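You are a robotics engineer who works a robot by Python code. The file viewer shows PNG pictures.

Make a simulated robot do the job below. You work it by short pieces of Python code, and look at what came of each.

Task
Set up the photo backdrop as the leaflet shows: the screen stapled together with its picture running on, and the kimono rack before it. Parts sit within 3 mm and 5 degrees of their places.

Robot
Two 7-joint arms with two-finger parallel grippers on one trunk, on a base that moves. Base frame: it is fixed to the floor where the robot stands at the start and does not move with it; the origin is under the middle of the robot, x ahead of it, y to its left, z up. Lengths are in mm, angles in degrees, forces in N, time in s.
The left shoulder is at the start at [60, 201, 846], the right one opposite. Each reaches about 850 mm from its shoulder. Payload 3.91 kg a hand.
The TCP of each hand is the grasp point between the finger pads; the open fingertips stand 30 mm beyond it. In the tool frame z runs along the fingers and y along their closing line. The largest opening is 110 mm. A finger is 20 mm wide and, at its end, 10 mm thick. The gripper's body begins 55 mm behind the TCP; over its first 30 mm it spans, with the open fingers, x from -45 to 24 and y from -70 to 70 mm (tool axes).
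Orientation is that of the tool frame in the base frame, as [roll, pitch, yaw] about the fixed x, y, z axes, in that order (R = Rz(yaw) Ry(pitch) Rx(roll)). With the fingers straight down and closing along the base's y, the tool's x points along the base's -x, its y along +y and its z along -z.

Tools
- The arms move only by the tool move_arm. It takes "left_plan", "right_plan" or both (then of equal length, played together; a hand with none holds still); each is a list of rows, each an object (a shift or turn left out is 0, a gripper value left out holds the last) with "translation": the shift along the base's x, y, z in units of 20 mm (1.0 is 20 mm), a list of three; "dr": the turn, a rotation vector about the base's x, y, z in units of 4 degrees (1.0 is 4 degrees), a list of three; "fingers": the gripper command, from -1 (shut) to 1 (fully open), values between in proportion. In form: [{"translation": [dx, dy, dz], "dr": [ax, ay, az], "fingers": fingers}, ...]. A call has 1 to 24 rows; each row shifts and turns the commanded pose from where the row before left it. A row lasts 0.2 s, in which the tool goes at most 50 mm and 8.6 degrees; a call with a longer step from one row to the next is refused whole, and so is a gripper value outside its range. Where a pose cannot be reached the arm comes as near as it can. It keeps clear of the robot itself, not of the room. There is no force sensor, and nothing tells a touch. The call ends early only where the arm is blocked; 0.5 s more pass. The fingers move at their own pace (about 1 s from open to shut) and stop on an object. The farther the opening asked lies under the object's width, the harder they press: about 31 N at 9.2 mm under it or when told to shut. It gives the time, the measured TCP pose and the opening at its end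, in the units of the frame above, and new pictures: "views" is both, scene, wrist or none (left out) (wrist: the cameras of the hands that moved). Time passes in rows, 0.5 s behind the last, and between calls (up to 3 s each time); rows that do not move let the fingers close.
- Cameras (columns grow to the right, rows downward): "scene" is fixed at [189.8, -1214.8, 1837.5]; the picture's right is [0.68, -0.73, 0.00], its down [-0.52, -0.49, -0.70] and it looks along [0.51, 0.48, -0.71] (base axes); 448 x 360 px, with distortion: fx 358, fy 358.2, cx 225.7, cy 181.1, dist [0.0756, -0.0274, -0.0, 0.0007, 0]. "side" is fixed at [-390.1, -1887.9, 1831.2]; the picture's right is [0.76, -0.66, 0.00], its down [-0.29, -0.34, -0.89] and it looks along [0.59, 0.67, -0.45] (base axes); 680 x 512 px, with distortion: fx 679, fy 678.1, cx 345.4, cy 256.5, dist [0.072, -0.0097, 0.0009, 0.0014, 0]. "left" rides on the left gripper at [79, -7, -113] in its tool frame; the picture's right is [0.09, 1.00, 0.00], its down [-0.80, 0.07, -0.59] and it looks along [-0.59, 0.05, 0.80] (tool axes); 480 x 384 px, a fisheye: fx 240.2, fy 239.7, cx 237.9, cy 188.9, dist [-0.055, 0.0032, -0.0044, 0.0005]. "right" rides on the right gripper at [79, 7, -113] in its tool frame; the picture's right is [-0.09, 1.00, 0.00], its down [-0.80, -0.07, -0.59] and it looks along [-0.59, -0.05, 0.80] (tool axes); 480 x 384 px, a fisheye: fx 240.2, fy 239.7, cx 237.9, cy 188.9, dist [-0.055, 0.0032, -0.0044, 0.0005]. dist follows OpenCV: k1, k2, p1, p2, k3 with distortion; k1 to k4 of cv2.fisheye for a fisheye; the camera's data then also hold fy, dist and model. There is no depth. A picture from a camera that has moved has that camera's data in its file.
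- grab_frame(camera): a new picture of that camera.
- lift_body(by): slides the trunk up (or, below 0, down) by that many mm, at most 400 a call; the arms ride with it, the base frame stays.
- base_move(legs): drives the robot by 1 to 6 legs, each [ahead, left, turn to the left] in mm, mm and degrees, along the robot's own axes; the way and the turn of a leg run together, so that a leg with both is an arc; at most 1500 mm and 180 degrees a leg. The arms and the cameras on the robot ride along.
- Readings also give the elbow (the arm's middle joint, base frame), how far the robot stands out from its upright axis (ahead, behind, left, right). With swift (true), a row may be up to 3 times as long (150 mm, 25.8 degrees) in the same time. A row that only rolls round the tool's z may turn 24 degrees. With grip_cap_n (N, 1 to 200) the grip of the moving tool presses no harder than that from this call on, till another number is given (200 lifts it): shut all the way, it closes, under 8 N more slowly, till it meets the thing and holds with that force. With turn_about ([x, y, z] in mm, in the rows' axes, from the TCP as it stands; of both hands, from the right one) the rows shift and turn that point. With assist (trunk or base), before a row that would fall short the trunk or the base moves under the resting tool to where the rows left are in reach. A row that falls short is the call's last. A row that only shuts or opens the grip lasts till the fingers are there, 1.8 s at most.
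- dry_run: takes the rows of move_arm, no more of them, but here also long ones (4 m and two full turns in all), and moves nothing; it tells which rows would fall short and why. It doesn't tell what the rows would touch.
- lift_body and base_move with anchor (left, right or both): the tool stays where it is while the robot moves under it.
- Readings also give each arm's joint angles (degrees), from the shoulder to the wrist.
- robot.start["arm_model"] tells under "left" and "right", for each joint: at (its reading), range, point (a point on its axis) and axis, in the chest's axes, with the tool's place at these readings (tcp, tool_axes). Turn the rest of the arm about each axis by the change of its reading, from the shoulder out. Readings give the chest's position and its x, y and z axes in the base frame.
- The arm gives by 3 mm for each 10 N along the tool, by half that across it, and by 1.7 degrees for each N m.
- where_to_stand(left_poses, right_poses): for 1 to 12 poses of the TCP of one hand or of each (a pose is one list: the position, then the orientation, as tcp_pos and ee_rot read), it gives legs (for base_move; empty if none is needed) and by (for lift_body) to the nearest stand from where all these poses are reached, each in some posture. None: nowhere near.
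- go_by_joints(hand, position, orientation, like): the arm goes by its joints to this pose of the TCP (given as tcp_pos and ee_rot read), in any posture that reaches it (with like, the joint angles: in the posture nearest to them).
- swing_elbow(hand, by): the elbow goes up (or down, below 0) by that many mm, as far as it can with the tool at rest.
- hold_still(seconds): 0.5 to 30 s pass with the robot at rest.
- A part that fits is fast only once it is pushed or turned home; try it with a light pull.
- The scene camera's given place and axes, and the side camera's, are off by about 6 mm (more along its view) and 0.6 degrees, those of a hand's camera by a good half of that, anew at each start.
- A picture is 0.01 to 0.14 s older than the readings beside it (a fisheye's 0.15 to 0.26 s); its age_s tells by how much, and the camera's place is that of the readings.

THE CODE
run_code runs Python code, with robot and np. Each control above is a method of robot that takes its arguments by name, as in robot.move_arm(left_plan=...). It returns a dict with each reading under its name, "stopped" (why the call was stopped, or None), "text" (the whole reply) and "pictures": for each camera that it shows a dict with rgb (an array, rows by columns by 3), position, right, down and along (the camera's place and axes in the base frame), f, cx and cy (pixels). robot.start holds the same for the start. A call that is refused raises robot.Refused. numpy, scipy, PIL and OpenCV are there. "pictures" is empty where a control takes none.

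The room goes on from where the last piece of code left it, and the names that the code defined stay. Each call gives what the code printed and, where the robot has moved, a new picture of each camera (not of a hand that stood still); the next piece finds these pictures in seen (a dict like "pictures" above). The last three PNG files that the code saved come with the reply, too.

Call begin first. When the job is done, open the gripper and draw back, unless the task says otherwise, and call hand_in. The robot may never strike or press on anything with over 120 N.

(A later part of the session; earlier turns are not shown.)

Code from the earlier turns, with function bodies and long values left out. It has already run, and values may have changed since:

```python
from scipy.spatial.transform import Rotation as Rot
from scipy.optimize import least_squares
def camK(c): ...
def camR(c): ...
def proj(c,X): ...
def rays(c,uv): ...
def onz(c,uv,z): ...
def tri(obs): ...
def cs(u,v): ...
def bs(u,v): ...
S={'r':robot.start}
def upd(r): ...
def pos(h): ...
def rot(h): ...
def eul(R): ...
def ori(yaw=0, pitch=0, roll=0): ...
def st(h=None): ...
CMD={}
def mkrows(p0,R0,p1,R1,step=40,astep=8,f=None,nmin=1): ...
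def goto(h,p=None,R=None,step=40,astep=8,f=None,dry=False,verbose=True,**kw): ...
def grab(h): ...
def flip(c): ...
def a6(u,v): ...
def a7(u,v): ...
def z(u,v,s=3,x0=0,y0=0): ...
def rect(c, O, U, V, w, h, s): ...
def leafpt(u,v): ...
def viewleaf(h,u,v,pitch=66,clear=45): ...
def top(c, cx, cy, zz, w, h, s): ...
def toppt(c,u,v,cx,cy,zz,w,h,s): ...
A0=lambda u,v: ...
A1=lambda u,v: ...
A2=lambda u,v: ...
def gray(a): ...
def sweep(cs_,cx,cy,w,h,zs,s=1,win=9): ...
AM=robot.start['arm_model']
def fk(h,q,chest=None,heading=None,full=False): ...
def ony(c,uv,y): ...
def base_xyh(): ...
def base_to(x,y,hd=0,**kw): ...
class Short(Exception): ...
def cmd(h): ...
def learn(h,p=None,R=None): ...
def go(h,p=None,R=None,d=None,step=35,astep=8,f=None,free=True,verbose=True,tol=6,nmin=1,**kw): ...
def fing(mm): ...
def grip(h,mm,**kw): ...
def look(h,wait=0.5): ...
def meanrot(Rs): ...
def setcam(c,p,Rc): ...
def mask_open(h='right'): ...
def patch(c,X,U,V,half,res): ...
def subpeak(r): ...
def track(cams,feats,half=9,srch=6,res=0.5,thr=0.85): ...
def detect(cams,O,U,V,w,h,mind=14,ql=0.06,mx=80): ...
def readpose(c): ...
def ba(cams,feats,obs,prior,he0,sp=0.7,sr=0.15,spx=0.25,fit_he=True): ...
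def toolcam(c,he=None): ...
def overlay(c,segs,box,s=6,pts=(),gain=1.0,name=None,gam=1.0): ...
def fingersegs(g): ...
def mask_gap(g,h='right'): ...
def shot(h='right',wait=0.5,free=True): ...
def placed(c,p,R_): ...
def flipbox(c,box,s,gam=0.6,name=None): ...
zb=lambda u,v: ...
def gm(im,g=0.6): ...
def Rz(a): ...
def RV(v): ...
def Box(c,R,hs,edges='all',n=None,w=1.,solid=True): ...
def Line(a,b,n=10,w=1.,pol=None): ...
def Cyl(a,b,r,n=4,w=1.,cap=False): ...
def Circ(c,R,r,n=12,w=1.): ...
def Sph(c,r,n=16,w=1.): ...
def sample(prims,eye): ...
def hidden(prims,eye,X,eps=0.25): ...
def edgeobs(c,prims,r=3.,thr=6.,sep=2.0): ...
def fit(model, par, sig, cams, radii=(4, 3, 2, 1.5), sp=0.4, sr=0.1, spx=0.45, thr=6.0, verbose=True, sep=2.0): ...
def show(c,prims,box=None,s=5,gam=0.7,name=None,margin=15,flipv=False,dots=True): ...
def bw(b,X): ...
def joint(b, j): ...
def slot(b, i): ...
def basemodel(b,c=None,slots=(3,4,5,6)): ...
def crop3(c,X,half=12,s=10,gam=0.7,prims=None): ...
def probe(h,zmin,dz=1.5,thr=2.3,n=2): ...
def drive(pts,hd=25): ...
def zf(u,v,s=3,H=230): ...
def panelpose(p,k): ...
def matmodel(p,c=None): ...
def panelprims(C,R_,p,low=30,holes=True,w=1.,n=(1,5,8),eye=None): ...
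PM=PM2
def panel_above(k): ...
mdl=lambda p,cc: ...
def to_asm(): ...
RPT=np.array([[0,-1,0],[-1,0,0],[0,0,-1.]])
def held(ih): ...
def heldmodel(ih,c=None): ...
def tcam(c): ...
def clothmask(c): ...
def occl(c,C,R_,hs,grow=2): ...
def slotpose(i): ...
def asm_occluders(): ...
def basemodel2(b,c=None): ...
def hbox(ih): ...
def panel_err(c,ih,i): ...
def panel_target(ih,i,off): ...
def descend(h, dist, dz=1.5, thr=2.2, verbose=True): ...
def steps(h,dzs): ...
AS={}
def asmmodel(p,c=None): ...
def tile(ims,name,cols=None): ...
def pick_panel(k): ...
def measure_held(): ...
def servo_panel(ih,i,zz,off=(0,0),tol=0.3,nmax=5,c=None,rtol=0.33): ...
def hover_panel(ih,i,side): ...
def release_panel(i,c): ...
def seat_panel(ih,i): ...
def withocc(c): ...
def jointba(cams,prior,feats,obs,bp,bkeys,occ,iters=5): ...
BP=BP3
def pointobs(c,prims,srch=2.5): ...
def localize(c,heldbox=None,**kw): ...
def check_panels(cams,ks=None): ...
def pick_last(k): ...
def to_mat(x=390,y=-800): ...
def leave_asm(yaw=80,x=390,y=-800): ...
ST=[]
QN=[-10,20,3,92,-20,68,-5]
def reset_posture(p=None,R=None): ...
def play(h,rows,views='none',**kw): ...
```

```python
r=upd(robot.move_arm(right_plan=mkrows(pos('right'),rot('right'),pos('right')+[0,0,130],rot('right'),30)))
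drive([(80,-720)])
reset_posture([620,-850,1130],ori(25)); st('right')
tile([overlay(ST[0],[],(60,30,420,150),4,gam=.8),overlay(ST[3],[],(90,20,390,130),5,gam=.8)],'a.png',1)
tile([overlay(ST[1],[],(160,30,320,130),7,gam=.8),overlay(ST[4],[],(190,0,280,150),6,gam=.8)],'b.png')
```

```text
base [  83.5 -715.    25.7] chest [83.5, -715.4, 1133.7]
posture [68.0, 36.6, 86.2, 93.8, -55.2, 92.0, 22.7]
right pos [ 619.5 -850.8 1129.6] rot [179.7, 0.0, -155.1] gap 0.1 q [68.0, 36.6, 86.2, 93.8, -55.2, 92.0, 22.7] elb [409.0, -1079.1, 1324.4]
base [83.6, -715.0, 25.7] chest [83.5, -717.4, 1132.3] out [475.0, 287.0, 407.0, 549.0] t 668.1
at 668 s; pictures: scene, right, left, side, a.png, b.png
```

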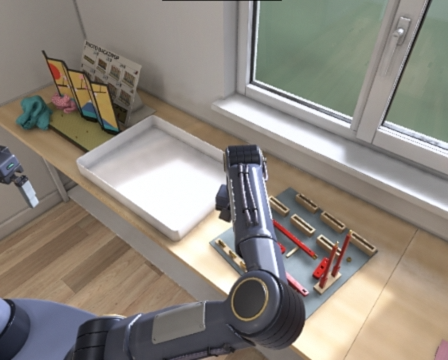

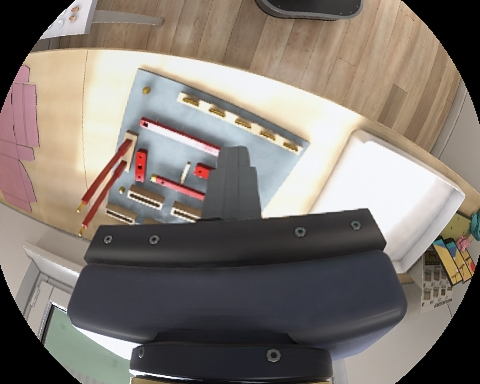

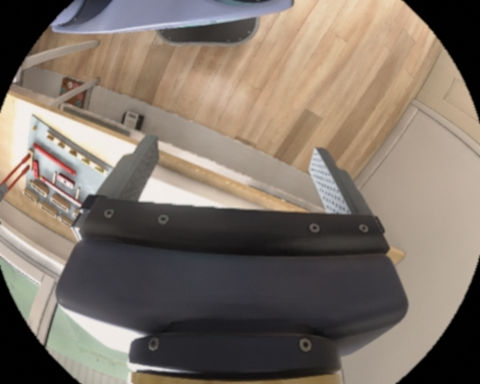

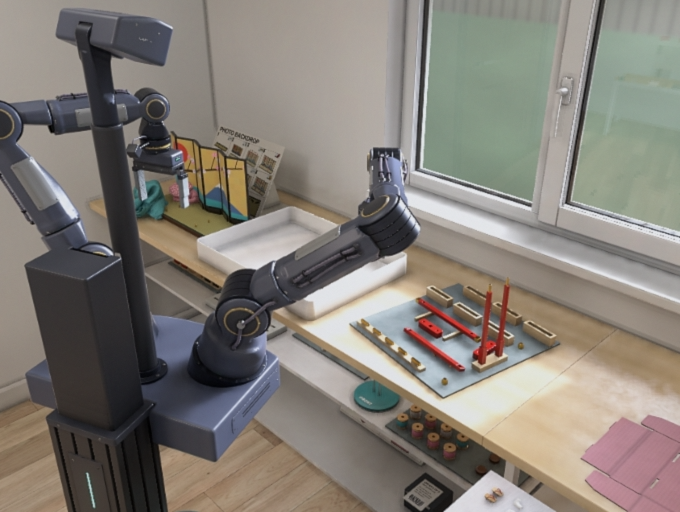

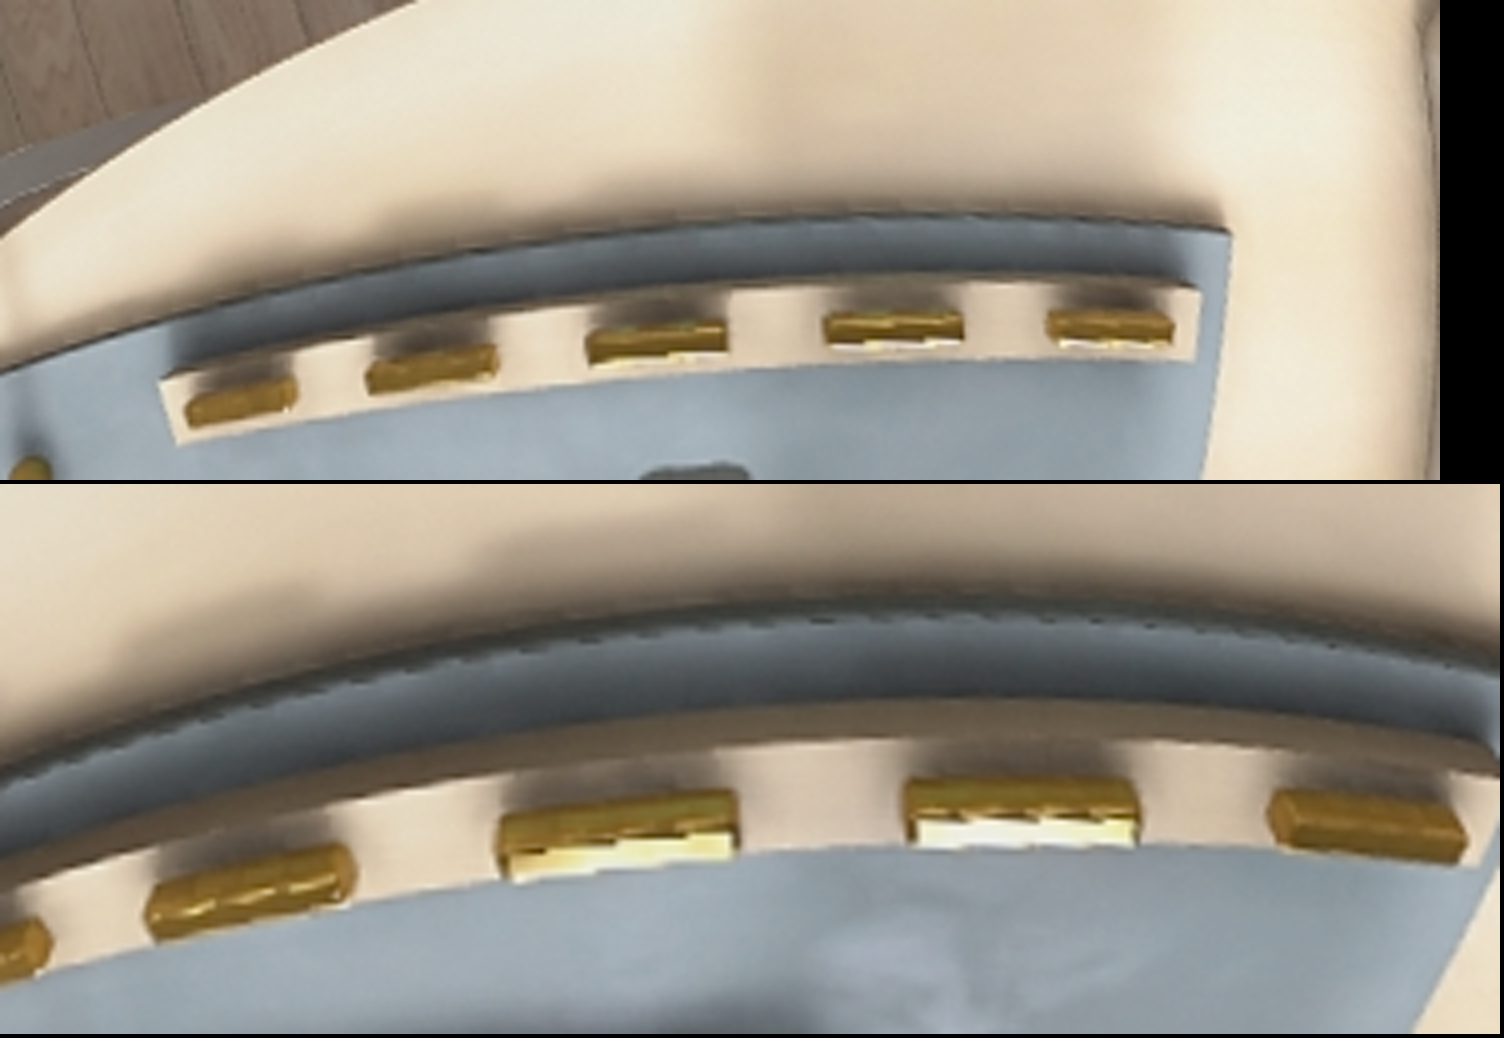

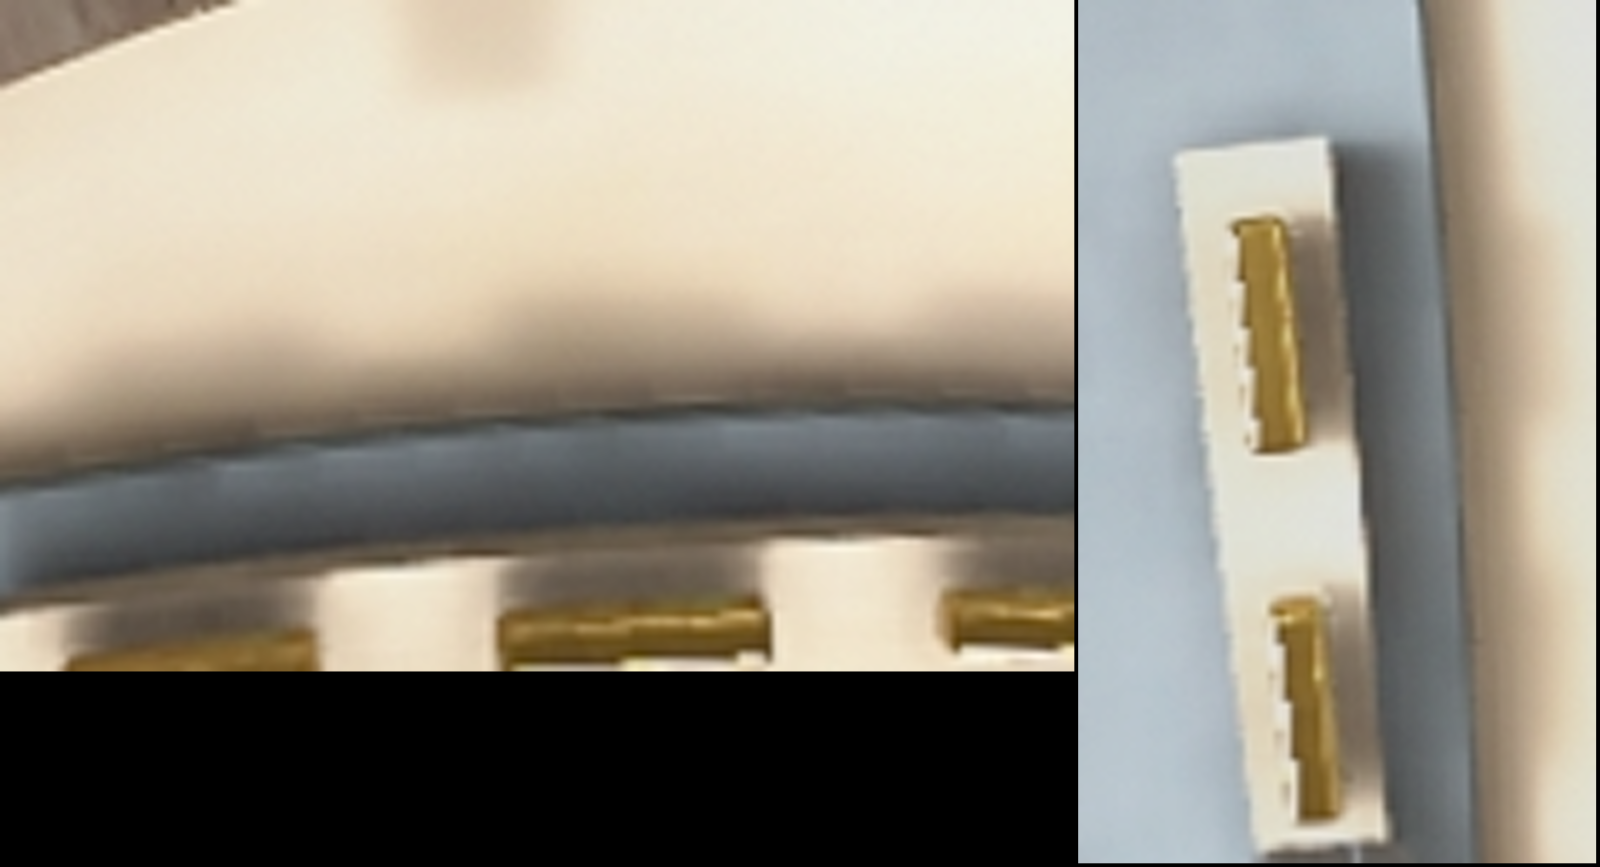

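```python
def ik(h,p,R,q0=None):
    q0=np.array(QN if q0 is None else q0,float); best=None
    for q7 in(-100,0,100):
        def res(q):
            a,b=fk(h,q); return np.r_[a-p,(b*R.inv()).as_rotvec(degrees=True)*3,0.05*(q[2]-3)]
        s_=least_squares(res,np.r_[q0[:6],q7],bounds=np.array(AM[h]['range']).T)
        if best is None or s_.cost<best.cost: best=s_
    return best.x,best.cost
def reset_posture(p=None,R=None):
    p=pos('right') if p is None else np.array(p,float); R=rot('right') if R is None else R
    q,cst=ik('right',p,R); assert cst<5,(q,cst)
    r=upd(robot.go_by_joints(hand='right',position=[float(v) for v in p],orientation=[float(v) for v in eul(R)],like=[float(v) for v in q])); CMD.clear(); print('posture',r['right_joint angles'])
reset_posture([640,-850,1130],ori(25))
s0=lambda u,v:z(u,v,4,60,30); s3=lambda u,v:z(u,v-484,5,90,20)
for a,b in [((657,343),(618,835)),((894,328),(1022,813)),((1110,325),(1367,828)),((432,369),(250,892))]: print(tri([(ST[0],s0(*a)),(ST[3],s3(*b))]))
print(onz(ST[0],[s0(160,380),s0(178,443),s0(1200,292),s0(1194,362)],795))
```

```text
posture [15.5, 15.4, 4.3, 89.7, -21.9, 71.9, -4.2]
(array([ 699.57, -807.76,  801.73]), [[0.1, 0.0], [-0.1, 0.0]])
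(array([ 705.43, -752.21,  802.57]), [[0.0, -0.0], [-0.0, 0.0]])
(array([ 710.93, -697.45,  803.08]), [[-0.2, 0.1], [0.3, -0.0]])
(array([ 693.38, -863.4 ,  800.85]), [[0.1, 0.0], [-0.1, -0.0]])
[[ 674.   -946.15  795.  ]
 [ 693.92 -948.95  795.  ]
 [ 706.5  -666.78  795.  ]
 [ 726.62 -668.64  795.  ]]
at 671 s; pictures: scene, right, side
```

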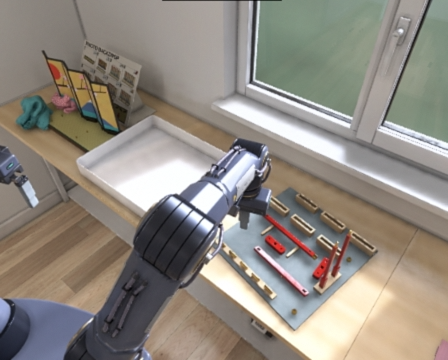

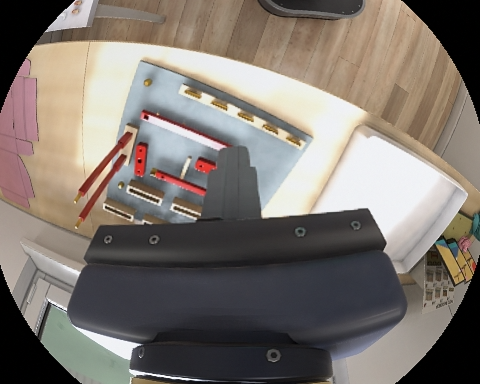

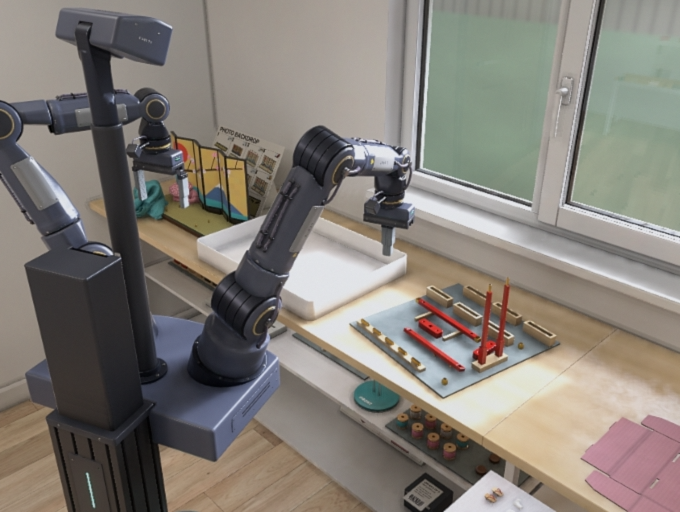

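```python
SP=dict(x=700.,y=-807.7,z=796.,a=-6.5,sw=20.,sl=282.,sh=10.,pitch=56.,l=34.,w=8.,h=8.,ox=0.,oy=0.)
ONSTRIP=[0,1,2,3,4]
def staplepose(p,k): return np.array([p['x'],p['y'],p['z']])+Rz(p['a'])@[p['ox'],p['oy']+(2-k)*p['pitch'],0],Rz(p['a'])
def stripmodel(p,c=None):
    R_=Rz(p['a']); b=Box([p['x'],p['y'],p['z']-p['sh']/2],R_,[p['sw']/2,p['sl']/2,p['sh']/2],n=(3,40,0)); pr=[b]
    for k in ONSTRIP:
        C,_=staplepose(p,k); pr.append(Box(C+[0,0,p['h']/2],R_,[p['w']/2,p['l']/2,p['h']/2],edges='sil',n=(2,5,1)))
    return pr
SP2,sc_,dx=fit(stripmodel,SP,dict(x=2,y=2,z=3,a=1,sw=2,sl=3,sh=3,pitch=1,l=2,w=2,h=3,ox=.5,oy=1),ST,radii=(3,2,1.5,1.5))
tile([show(sc_[3],stripmodel(SP2),(180,55,340,110),9),show(sc_[2],stripmodel(SP2),(190,100,350,140),9)],'a.png',1)
tile([show(sc_[4],stripmodel(SP2),(205,15,260,145),8,dots=d) for d in(0,1)]+[show(sc_[5],stripmodel(SP2),(205,15,260,145),8,dots=0)],'b.png')
```

```text
n [187, 185, 188, 137, 61, 69] med|e| 0.15 x=698.70(0.22) y=-807.65(0.22) z=798.29(0.45) a=-6.51(0.05) sw=20.01(0.08) sl=278.54(0.63) sh=9.75(0.18) pitch=55.81(0.12) l=33.02(0.14) w=5.47(0.09) h=7.68(0.24) ox=-0.34(0.06) oy=0.09(0.14)
at 671 s; pictures: a.png, b.png
```

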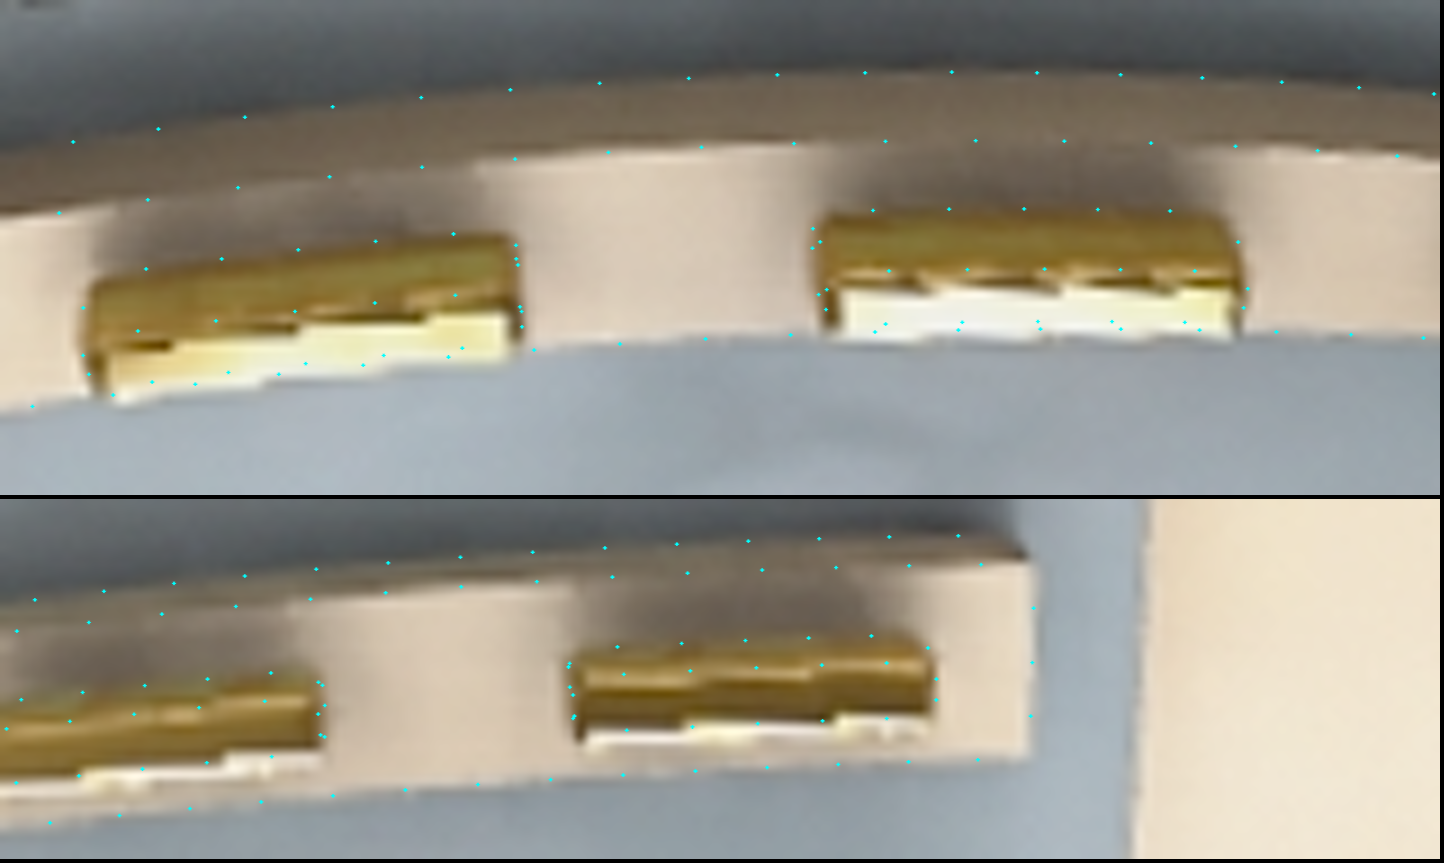

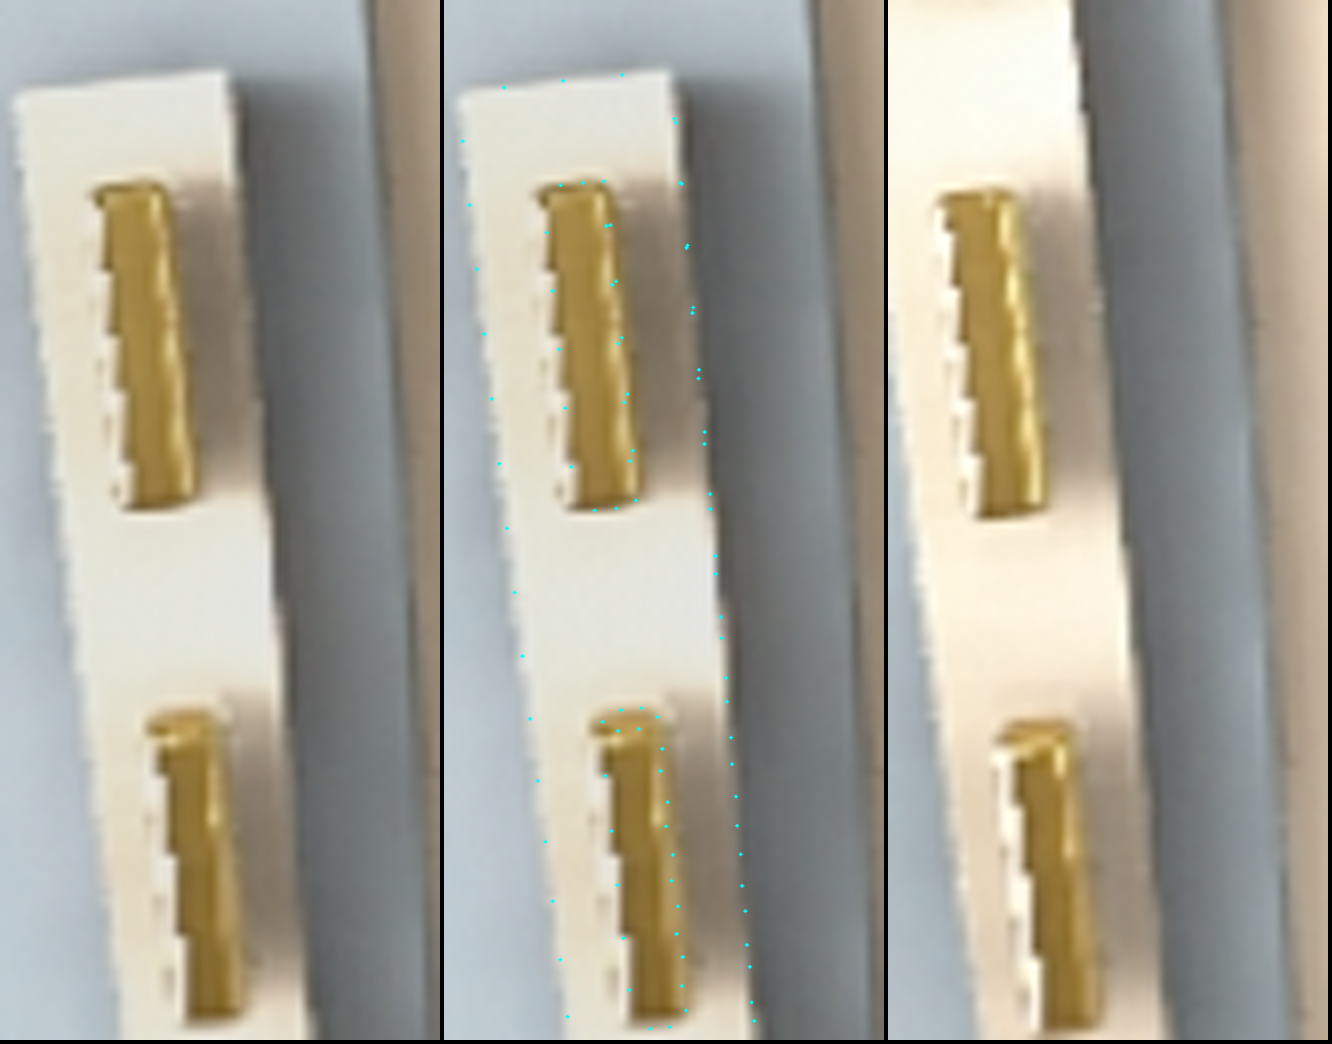

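```python
SP=dict(SP2,w=7.,ox=0.,oy=0.,x=SP2['x']-0.1)
def locmodel(c,prims,sp=0.6,sr=0.09,radii=(2.5,1.5,1.2),verbose=False,mask=None):
    c=dict(c)
    if mask is not None: c['mask']=c['mask']*mask
    _,cc,dx=fit(lambda p,k:prims,{},{},[c],radii=radii,sp=sp,sr=sr,verbose=verbose,thr=5); cc[0]['dx']=dx[0]; return cc[0]
def servo(target,R,loc,tol=0.3,nmax=5,ztol=1.0,point=(0,0,0),rtol=0.4,verbose=True,gain=0.8):
    # bring the tool point 'point' to target; loc(shot) gives the vision-corrected pose
    for it in range(nmax):
        c=loc(shot(free=False)); p,Rm=c['T']; e=p+Rm.apply(point)-target; er=(Rm*R.inv()).as_rotvec(degrees=True)
        if verbose: print('  e',e,'r',er)
        if (np.abs(e[:2]).max()<tol and abs(e[2])<ztol and np.abs(er).max()<rtol) or it==nmax-1: c['e']=e; c['er']=er; return c
        dR=Rot.from_rotvec(-er*0.7 if np.abs(er).max()>=rtol else np.zeros(3),degrees=True); lv=Rm.apply(point)
        go('right',d=-e*gain-(dR.apply(lv)-lv),R=dR*cmd('right')['R'],free=False,verbose=False)
def touchdown(dist,dz=0.8,back=0.7):
    # lower until the reading freezes for two steps, then rest 'back' mm above the contact
    log=[]; zs=[pos('right')[2]]; cs_=[cmd('right')['p'][2]]
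    for k in range(int(dist/dz)):
        go('right',d=[0,0,-dz],free=False,verbose=False); zs.append(pos('right')[2]); cs_.append(cmd('right')['p'][2])
        if len(zs)>3 and zs[-4]-zs[-1]<0.6 and zs[-1]-cs_[-1]>1.6: break
    else:
        print('no contact',np.round(zs,1)); return None
    print('touch cmd',np.round(cs_,1),'read',np.round(zs,1)); return zs[-1]
def pick_staple(k):
    C,R_=staplepose(SP,k); R=ori(90+SP['a']); grip('right',15,grip_cap_n=200)
    go('right',C+[0,0,130],R,verbose=False); go('right',C+[0,0,48],R,verbose=False)
    loc=lambda c:locmodel(c,stripmodel(SP))
    c=servo(C+[0,0,43],R,loc,tol=0.45)
    go('right',d=[0,0,-9.5],step=5,free=False,verbose=False)
    c=servo(C+[0,0,33],R,loc,tol=0.35,rtol=0.6)
    return c
c=pick_staple(2)
zt=touchdown(8); c2=locmodel(shot(free=False),stripmodel(SP)); print(c2['T'][0],cmd('right')['p'],staplepose(SP,2)[0])
tile([show(cc,stripmodel(SP),(195,60,275,190),7,dots=d) for cc,d in((c,1),(c2,0))],'a.png')
```

```text
e [0.74 0.9  5.59] r [ 0.06 -0.11  0.18]
  e [ 1.14 -0.35  0.93] r [ 0.05 -0.05  0.14]
  e [ 0.19  0.15 -0.52] r [ 0.07 -0.11  0.14]
  e [ 0.15 -0.6   0.09] r [ 0.04 -0.07  0.15]
  e [0.45 0.24 0.09] r [ 0.04 -0.08  0.12]
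  e [-0.05 -0.55  0.49] r [ 0.06 -0.07  0.1 ]
  e [-0.58 -0.35 -0.61] r [ 0.03 -0.09  0.06]
  e [-0.27  0.42  0.26] r [ 0.01 -0.11  0.13]
touch cmd [831.9 831.1 830.3 829.5 828.7 827.9 827.1 826.3 825.5] read [831.2 831.4 829.9 829.7 827.4 827.3 827.3 827.3 827.3]
[ 699.02 -807.49  828.09] [ 696.91 -806.86  825.52] [ 698.6  -807.65  798.29]
at 688 s; pictures: scene, right, side, a.png
```

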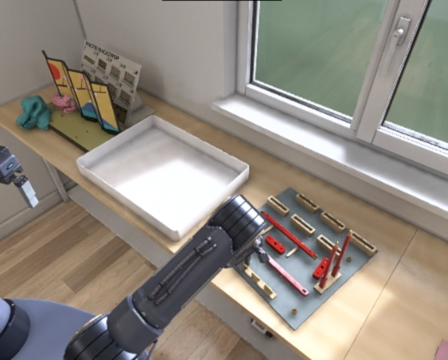

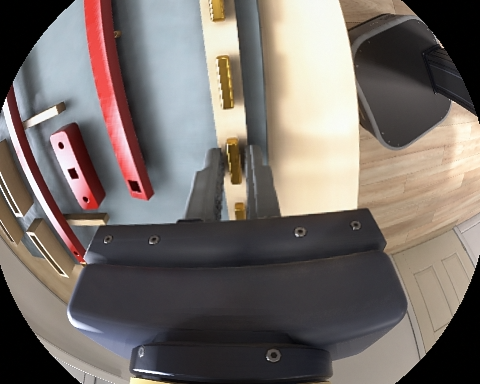

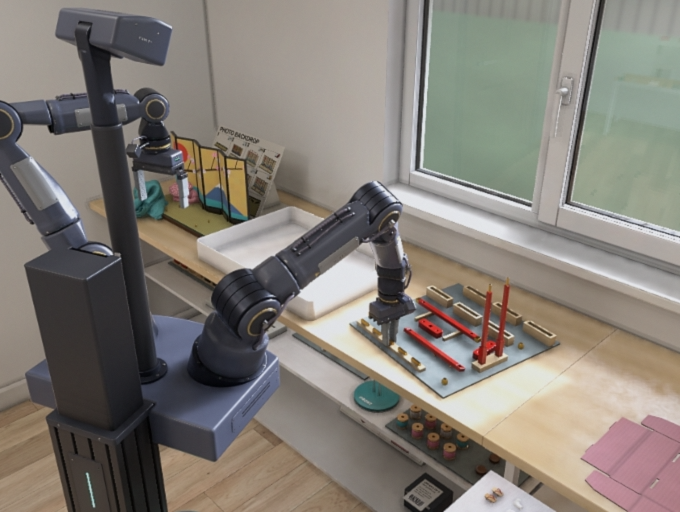

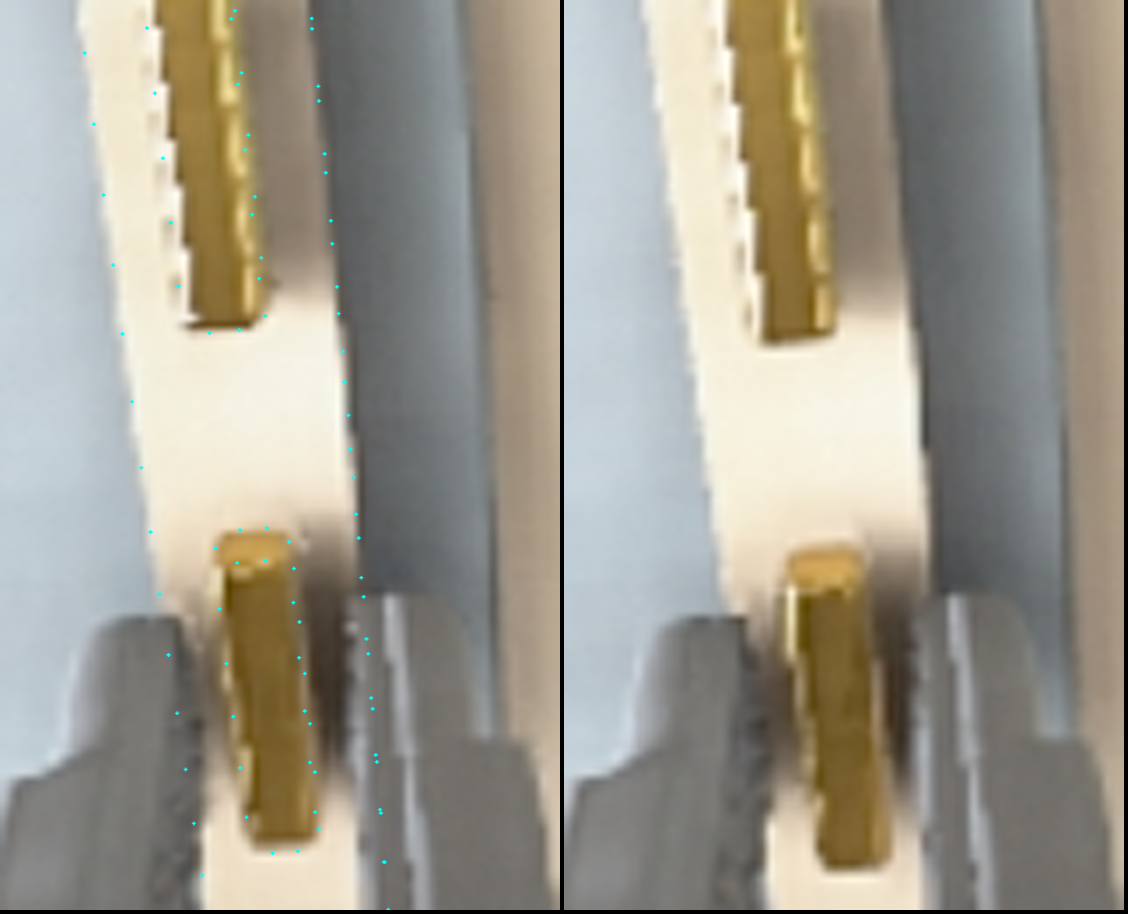

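```python
go('right',d=[0,0,3.7],free=False,verbose=False); c0=locmodel(shot(free=False),stripmodel(SP)); print(c0['T'][0])
print(grip('right',0)); c1=locmodel(shot(free=False),stripmodel(SP)); print(c1['T'][0],c1['T'][1].inv().apply(staplepose(SP,2)[0]-c1['T'][0]))
steps('right',[2,2,2,3,5]); c2=shot(free=False); go('right',d=[0,0,40],step=15); ONSTRIP.remove(2)
go('right',d=[-25,20,0]); c3=shot()
tile([overlay(cc,[],(195,110,275,190),7,gam=.8) for cc in(c1,c2)]+[overlay(c3,[],(160,30,280,190),3.5,gam=.8)],'a.png')
```

```text
[ 699.14 -807.3   828.35]
6.9
[ 699.45 -807.11  828.25] [ 0.64  0.81 29.96]
831.2/830.2 833.2/832.9 835.2/835.5 838.2/837.8 843.2/843.3
right cmd [ 696.91 -806.86  883.22] err [ 0.89 -0.44  0.08] rerr [-0.04 -0.06 -0.19] gap 6.9 q4 85.1
right cmd [ 672.13 -786.97  883.24] err [ 1.27 -1.13 -1.44] rerr [-0.14 -0.13 -0.14] gap 6.9 q4 90.6
at 696 s; pictures: scene, right, side, a.png
```

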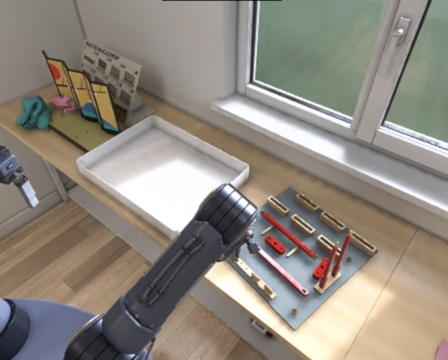

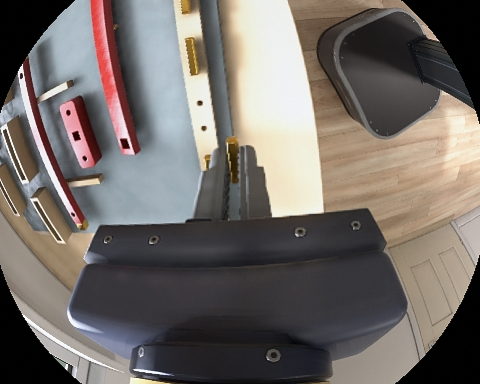

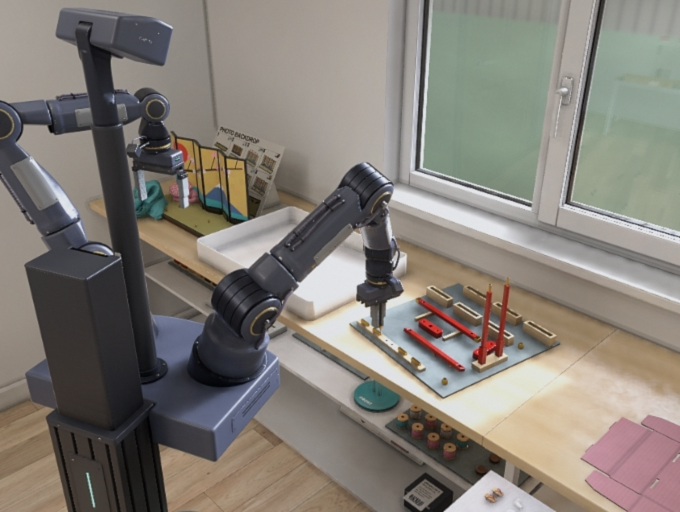

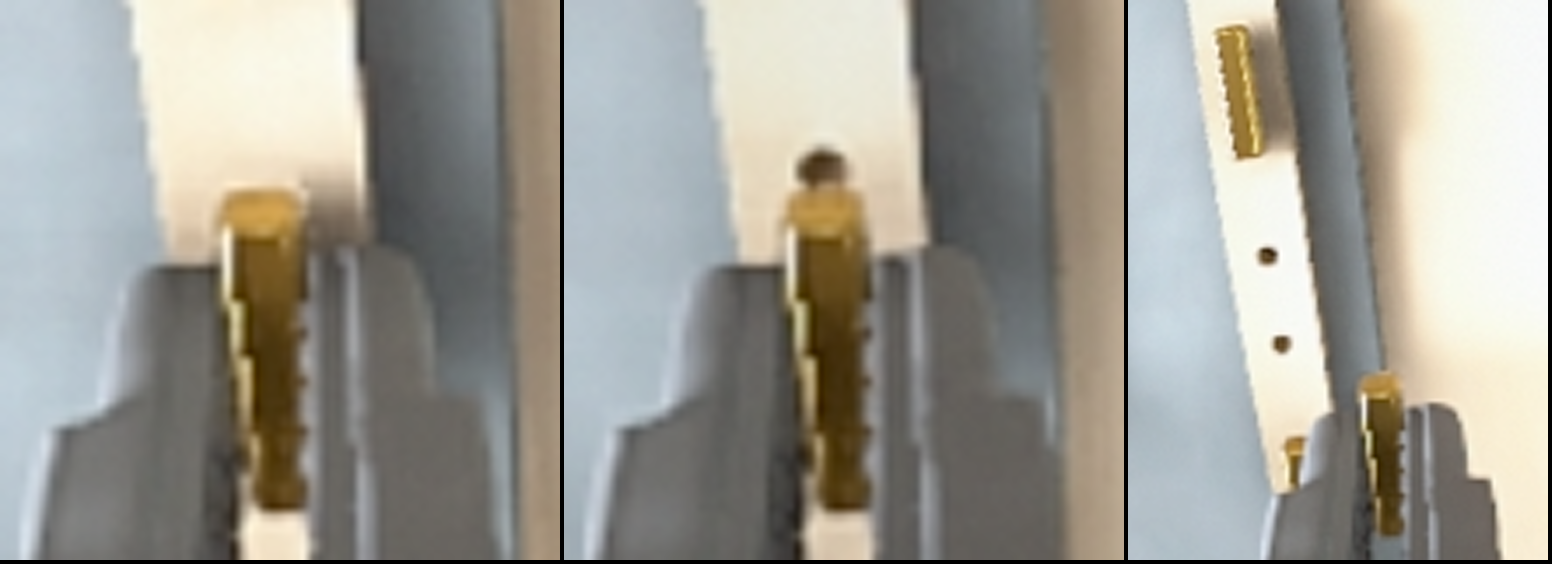

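```python
def holesmodel(p,c=None):
    pr=stripmodel(SP); C,R_=staplepose(SP,2)
    return pr+[Circ(C+R_@[p['hx'],p['hy']+s_*p['hd'],0],R_,p['hr'],n=12,w=2) for s_ in(-1,1)]
fit(holesmodel,dict(hx=0.,hy=0.,hd=12.1,hr=2.3),dict(hx=1,hy=1,hd=.5,hr=.5),[c3],radii=(2,1.5,1.2))
def heldstaple(p,c=None): return [Box([p['x'],p['y'],p['z']-SP['h']/2],RPT,[3.7,SP['l']/2,SP['h']/2],edges='sil',n=(3,0,2))]
def fit_heldstaple(cams,x0,z0):
    p,_,_=fit(heldstaple,dict(x=x0,y=0.35,z=z0),dict(x=1,y=.3),[tcam(c) for c in cams],radii=(2,1.5,1.2),sep=1); return p
hs=fit_heldstaple([c2,c3],0.64,30.)
def carry(yaw=80,zz=1160):
    b=base_xyh(); p=cmd('right')['p']; go('right',[p[0],p[1],max(p[2],1000)],verbose=False); go('right',[b[0]+550,b[1]-230,zz],ori(yaw),step=40,verbose=False)
def to_asm(x=281,y=250):
    b=base_xyh(); drive(([(255,b[1])] if b[0]>260 else [])+[(min(x,255),y-100),(x,y)])
carry(); to_asm(); st('right')
def holepos(k,s_): C,R_=panelpose(AS,k); return C+R_@[0,s_*PM['hd'],0]
def jointholes(j): return holepos(j,-1),holepos(j+1,1)   # joint j lies between panels j and j+1
def topmodel(p,c=None,ks=range(1,7)):
    pr=[]
    for k in ks:
        C,R_=panelpose(p,k); pr.append(Box(C+[0,0,-PM['h']/2],R_,[5.8,39.7,PM['h']/2],w=0))
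        for s_ in(-1,1):
            pr.append(Circ(C+R_@[0,s_*PM['hd'],0],R_,p.get('hr',2.3),n=12,w=1.5))
            pr.append(Line(C+R_@[s_*5.75,-36,0],C+R_@[s_*5.75,36,0],8,w=0.25))
    return pr
for k in range(1,7):
    if f'x{k}' not in AS:
        C,a=slot(BP,k); AS.update({f'x{k}':C[0]-.3,f'y{k}':C[1],f'z{k}':C[2]+259,f'a{k}':a,f'r{k}':0.,f'p{k}':0.})
TV=[]
for p,a in [([815,130,1125],3),([815,270,1115],3),([810,400,1115],3),([800,480,1120],30),([790,440,1115],93),([800,330,1115],93),([805,220,1115],93)]:
    go('right',p,ori(a),verbose=False); TV.append(localize(shot(),verbose=False))
sig={'hr':.3}
for k in range(1,7): sig.update({f'x{k}':2,f'y{k}':2,f'z{k}':.6,f'a{k}':1})
AS,tv,dx=fit(topmodel,dict(AS,hr=2.3),sig,TV,radii=(3,2,1.5,1.2),sp=.3,sr=.06,verbose=False)
for k in range(1,7): C,R_=panelpose(AS,k); Cs,Rs=slotpose(k); print(k,Rs.T@(C-Cs),round(AS[f'a{k}']-slot(BP,k)[1],2))
print(AS['hr'],[round(np.linalg.norm(np.subtract(*jointholes(j))),2) for j in range(1,6)])
tile([show(tv[1],topmodel(AS),(100,60,380,170),5),show(tv[5],topmodel(AS),(190,0,290,190),3)],'a.png')
```

```text
n [76] med|e| 0.14 hx=-0.17(0.12) hy=-0.23(0.20) hd=12.13(0.09) hr=2.22(0.06)
n [8, 10] med|e| 0.14 x=1.45(0.11) y=0.06(0.18)
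base [271.3 263.7  25.8] chest [273.5, 262.1, 1133.8]
right pos [ 823.2   32.6 1158.4] rot [179.8, -0.1, -100.0] gap 6.9 q [31.8, 10.0, 9.2, 86.1, -20.6, 76.8, -73.6] elb [518.9, -3.1, 1437.1]
base [271.3, 263.7, 25.8] chest [273.5, 262.1, 1133.8] out [458.0, 287.0, 407.0, 530.0] t 704.4
1 [ -0.57  -0.18 259.5 ] 0.02
2 [ -0.17   0.51 259.44] 0.22
3 [ -0.51   0.61 259.35] -0.05
4 [ -0.2    0.58 259.27] 0.25
5 [ -0.15   0.76 259.35] 0.34
6 [  0.14   0.16 259.12] -0.03
2.2246311555891247 [np.float64(24.0), np.float64(24.08), np.float64(24.68), np.float64(24.05), np.float64(24.86)]
at 721 s; pictures: scene, right, left, side, a.png
```

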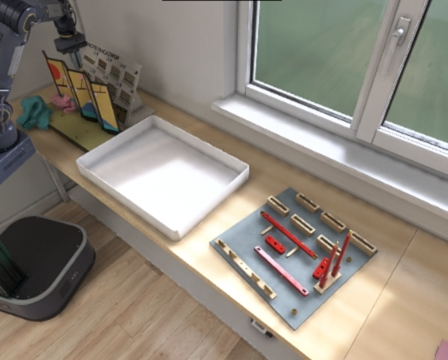

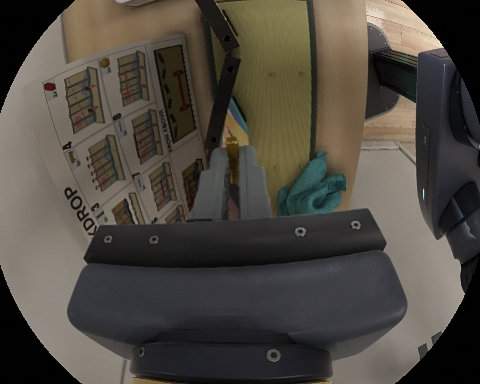

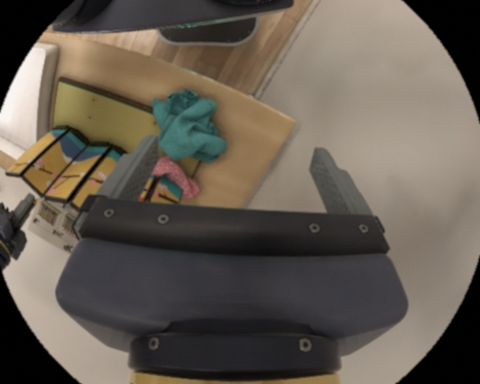

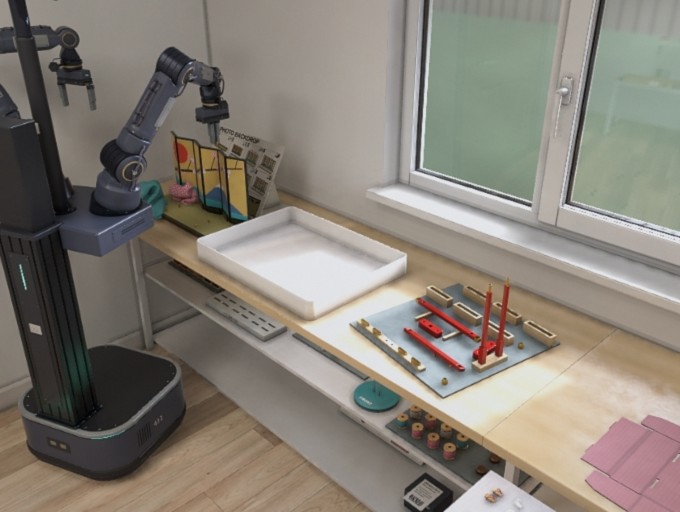

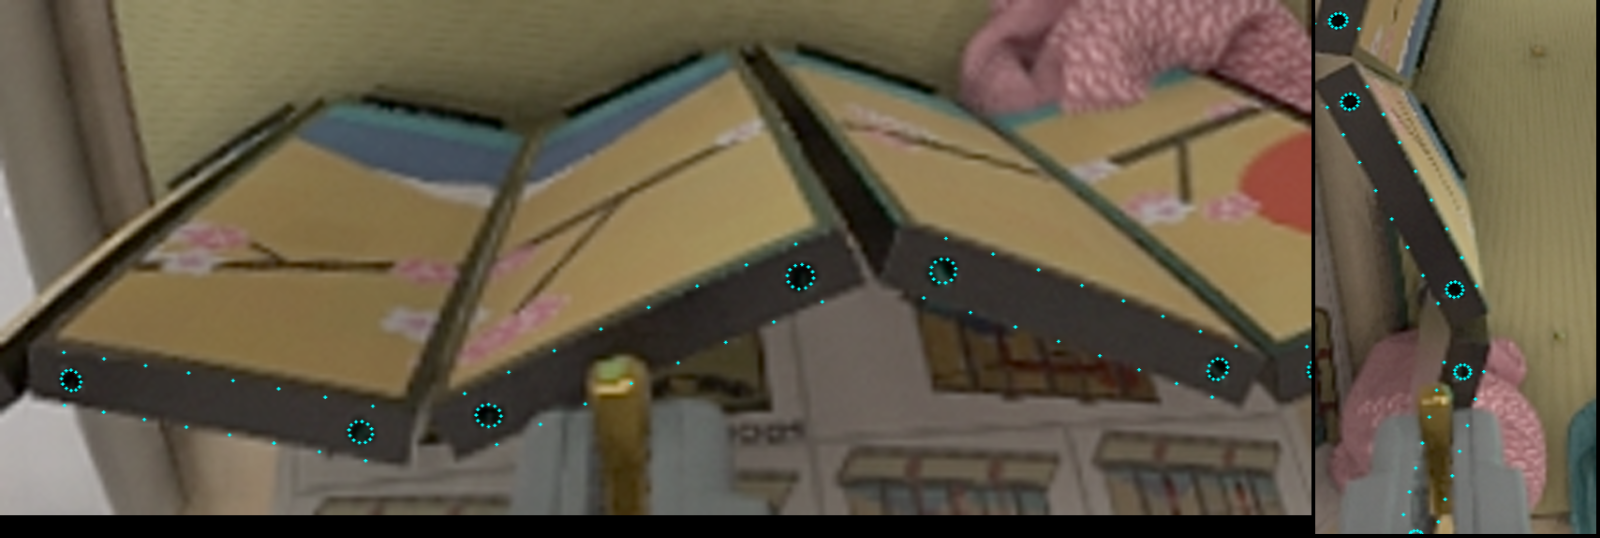

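```python
STAPLED=[]
def staple_occ():
    pr=[]
    for j in STAPLED:
        a,b=jointholes(j); pr.append(Box((a+b)/2+[0,0,4],Rz(BP['yaw']),[6,19,5],w=0))
    return pr
def staple_target(j):
    a,b=jointholes(j); d=a-b; yaw=np.degrees(np.arctan2(-d[0],d[1])); return (a+b)/2,ori(90+yaw)
def loc_top(c,held=True):
    m=occl(toolcam(c),np.array([1,0.3,27.]),RPT,[4,18,5],1) if held else None
    return locmodel(c,topmodel(AS)+staple_occ(),mask=m)
def staple_hover(j,pt,h0=14):
    T_,R=staple_target(j); go('right',T_-R.apply(pt)+[0,0,40],R,verbose=False); go('right',d=[0,0,-20],step=10,verbose=False)
    c=servo(T_+[0,0,h0],R,loc_top,tol=0.25,point=pt,nmax=8,ztol=0.8); return c,T_,R
pt=np.array([1.1,0.2,30.])
c,T_,R=staple_hover(1,pt)
for k in range(16):
    go('right',d=[0,0,-1],free=False,verbose=False); c2=loc_top(shot(free=False)); e=c2['T'][0]+c2['T'][1].apply(pt)-T_
    print(k,e,'%.1f'%(c2['T'][0][2]-cmd('right')['p'][2]))
    if c2['T'][0][2]-cmd('right')['p'][2]>1.9: break
tile([show(cc,topmodel(AS),(180,20,290,190),5,dots=d,gam=.6) for cc,d in((c,1),(c2,0))],'a.png')
```

```text
e [-1.21 -0.17  4.95] r [-0.01  0.13 -0.2 ]
  e [ 0.09 -0.1   2.25] r [ 0.    0.15 -0.18]
  e [ 0.25  0.16 -0.2 ] r [-0.07  0.16 -0.23]
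0 [ 0.46  0.46 12.15] -0.9
1 [-0.34 -0.17 12.07] 0.0
2 [-0.23  0.03 10.94] -0.1
3 [-0.27  0.08 10.77] 0.8
4 [-0.4   0.18  8.79] -0.2
5 [-0.03  0.4   7.88] -0.1
6 [0.09 0.4  7.08] 0.1
7 [0.25 0.44 6.16] 0.1
8 [ 0.45 -0.35  4.52] -0.5
9 [ 0.43 -0.51  4.22] 0.2
10 [ 0.42 -0.42  3.44] 0.4
11 [0.74 0.19 1.47] -0.5
12 [0.73 0.43 0.85] -0.2
13 [0.45 0.24 1.64] 1.6
14 [0.76 0.31 0.9 ] 1.9
15 [0.47 0.29 1.27] 3.2
at 744 s; pictures: scene, right, side, a.png
```

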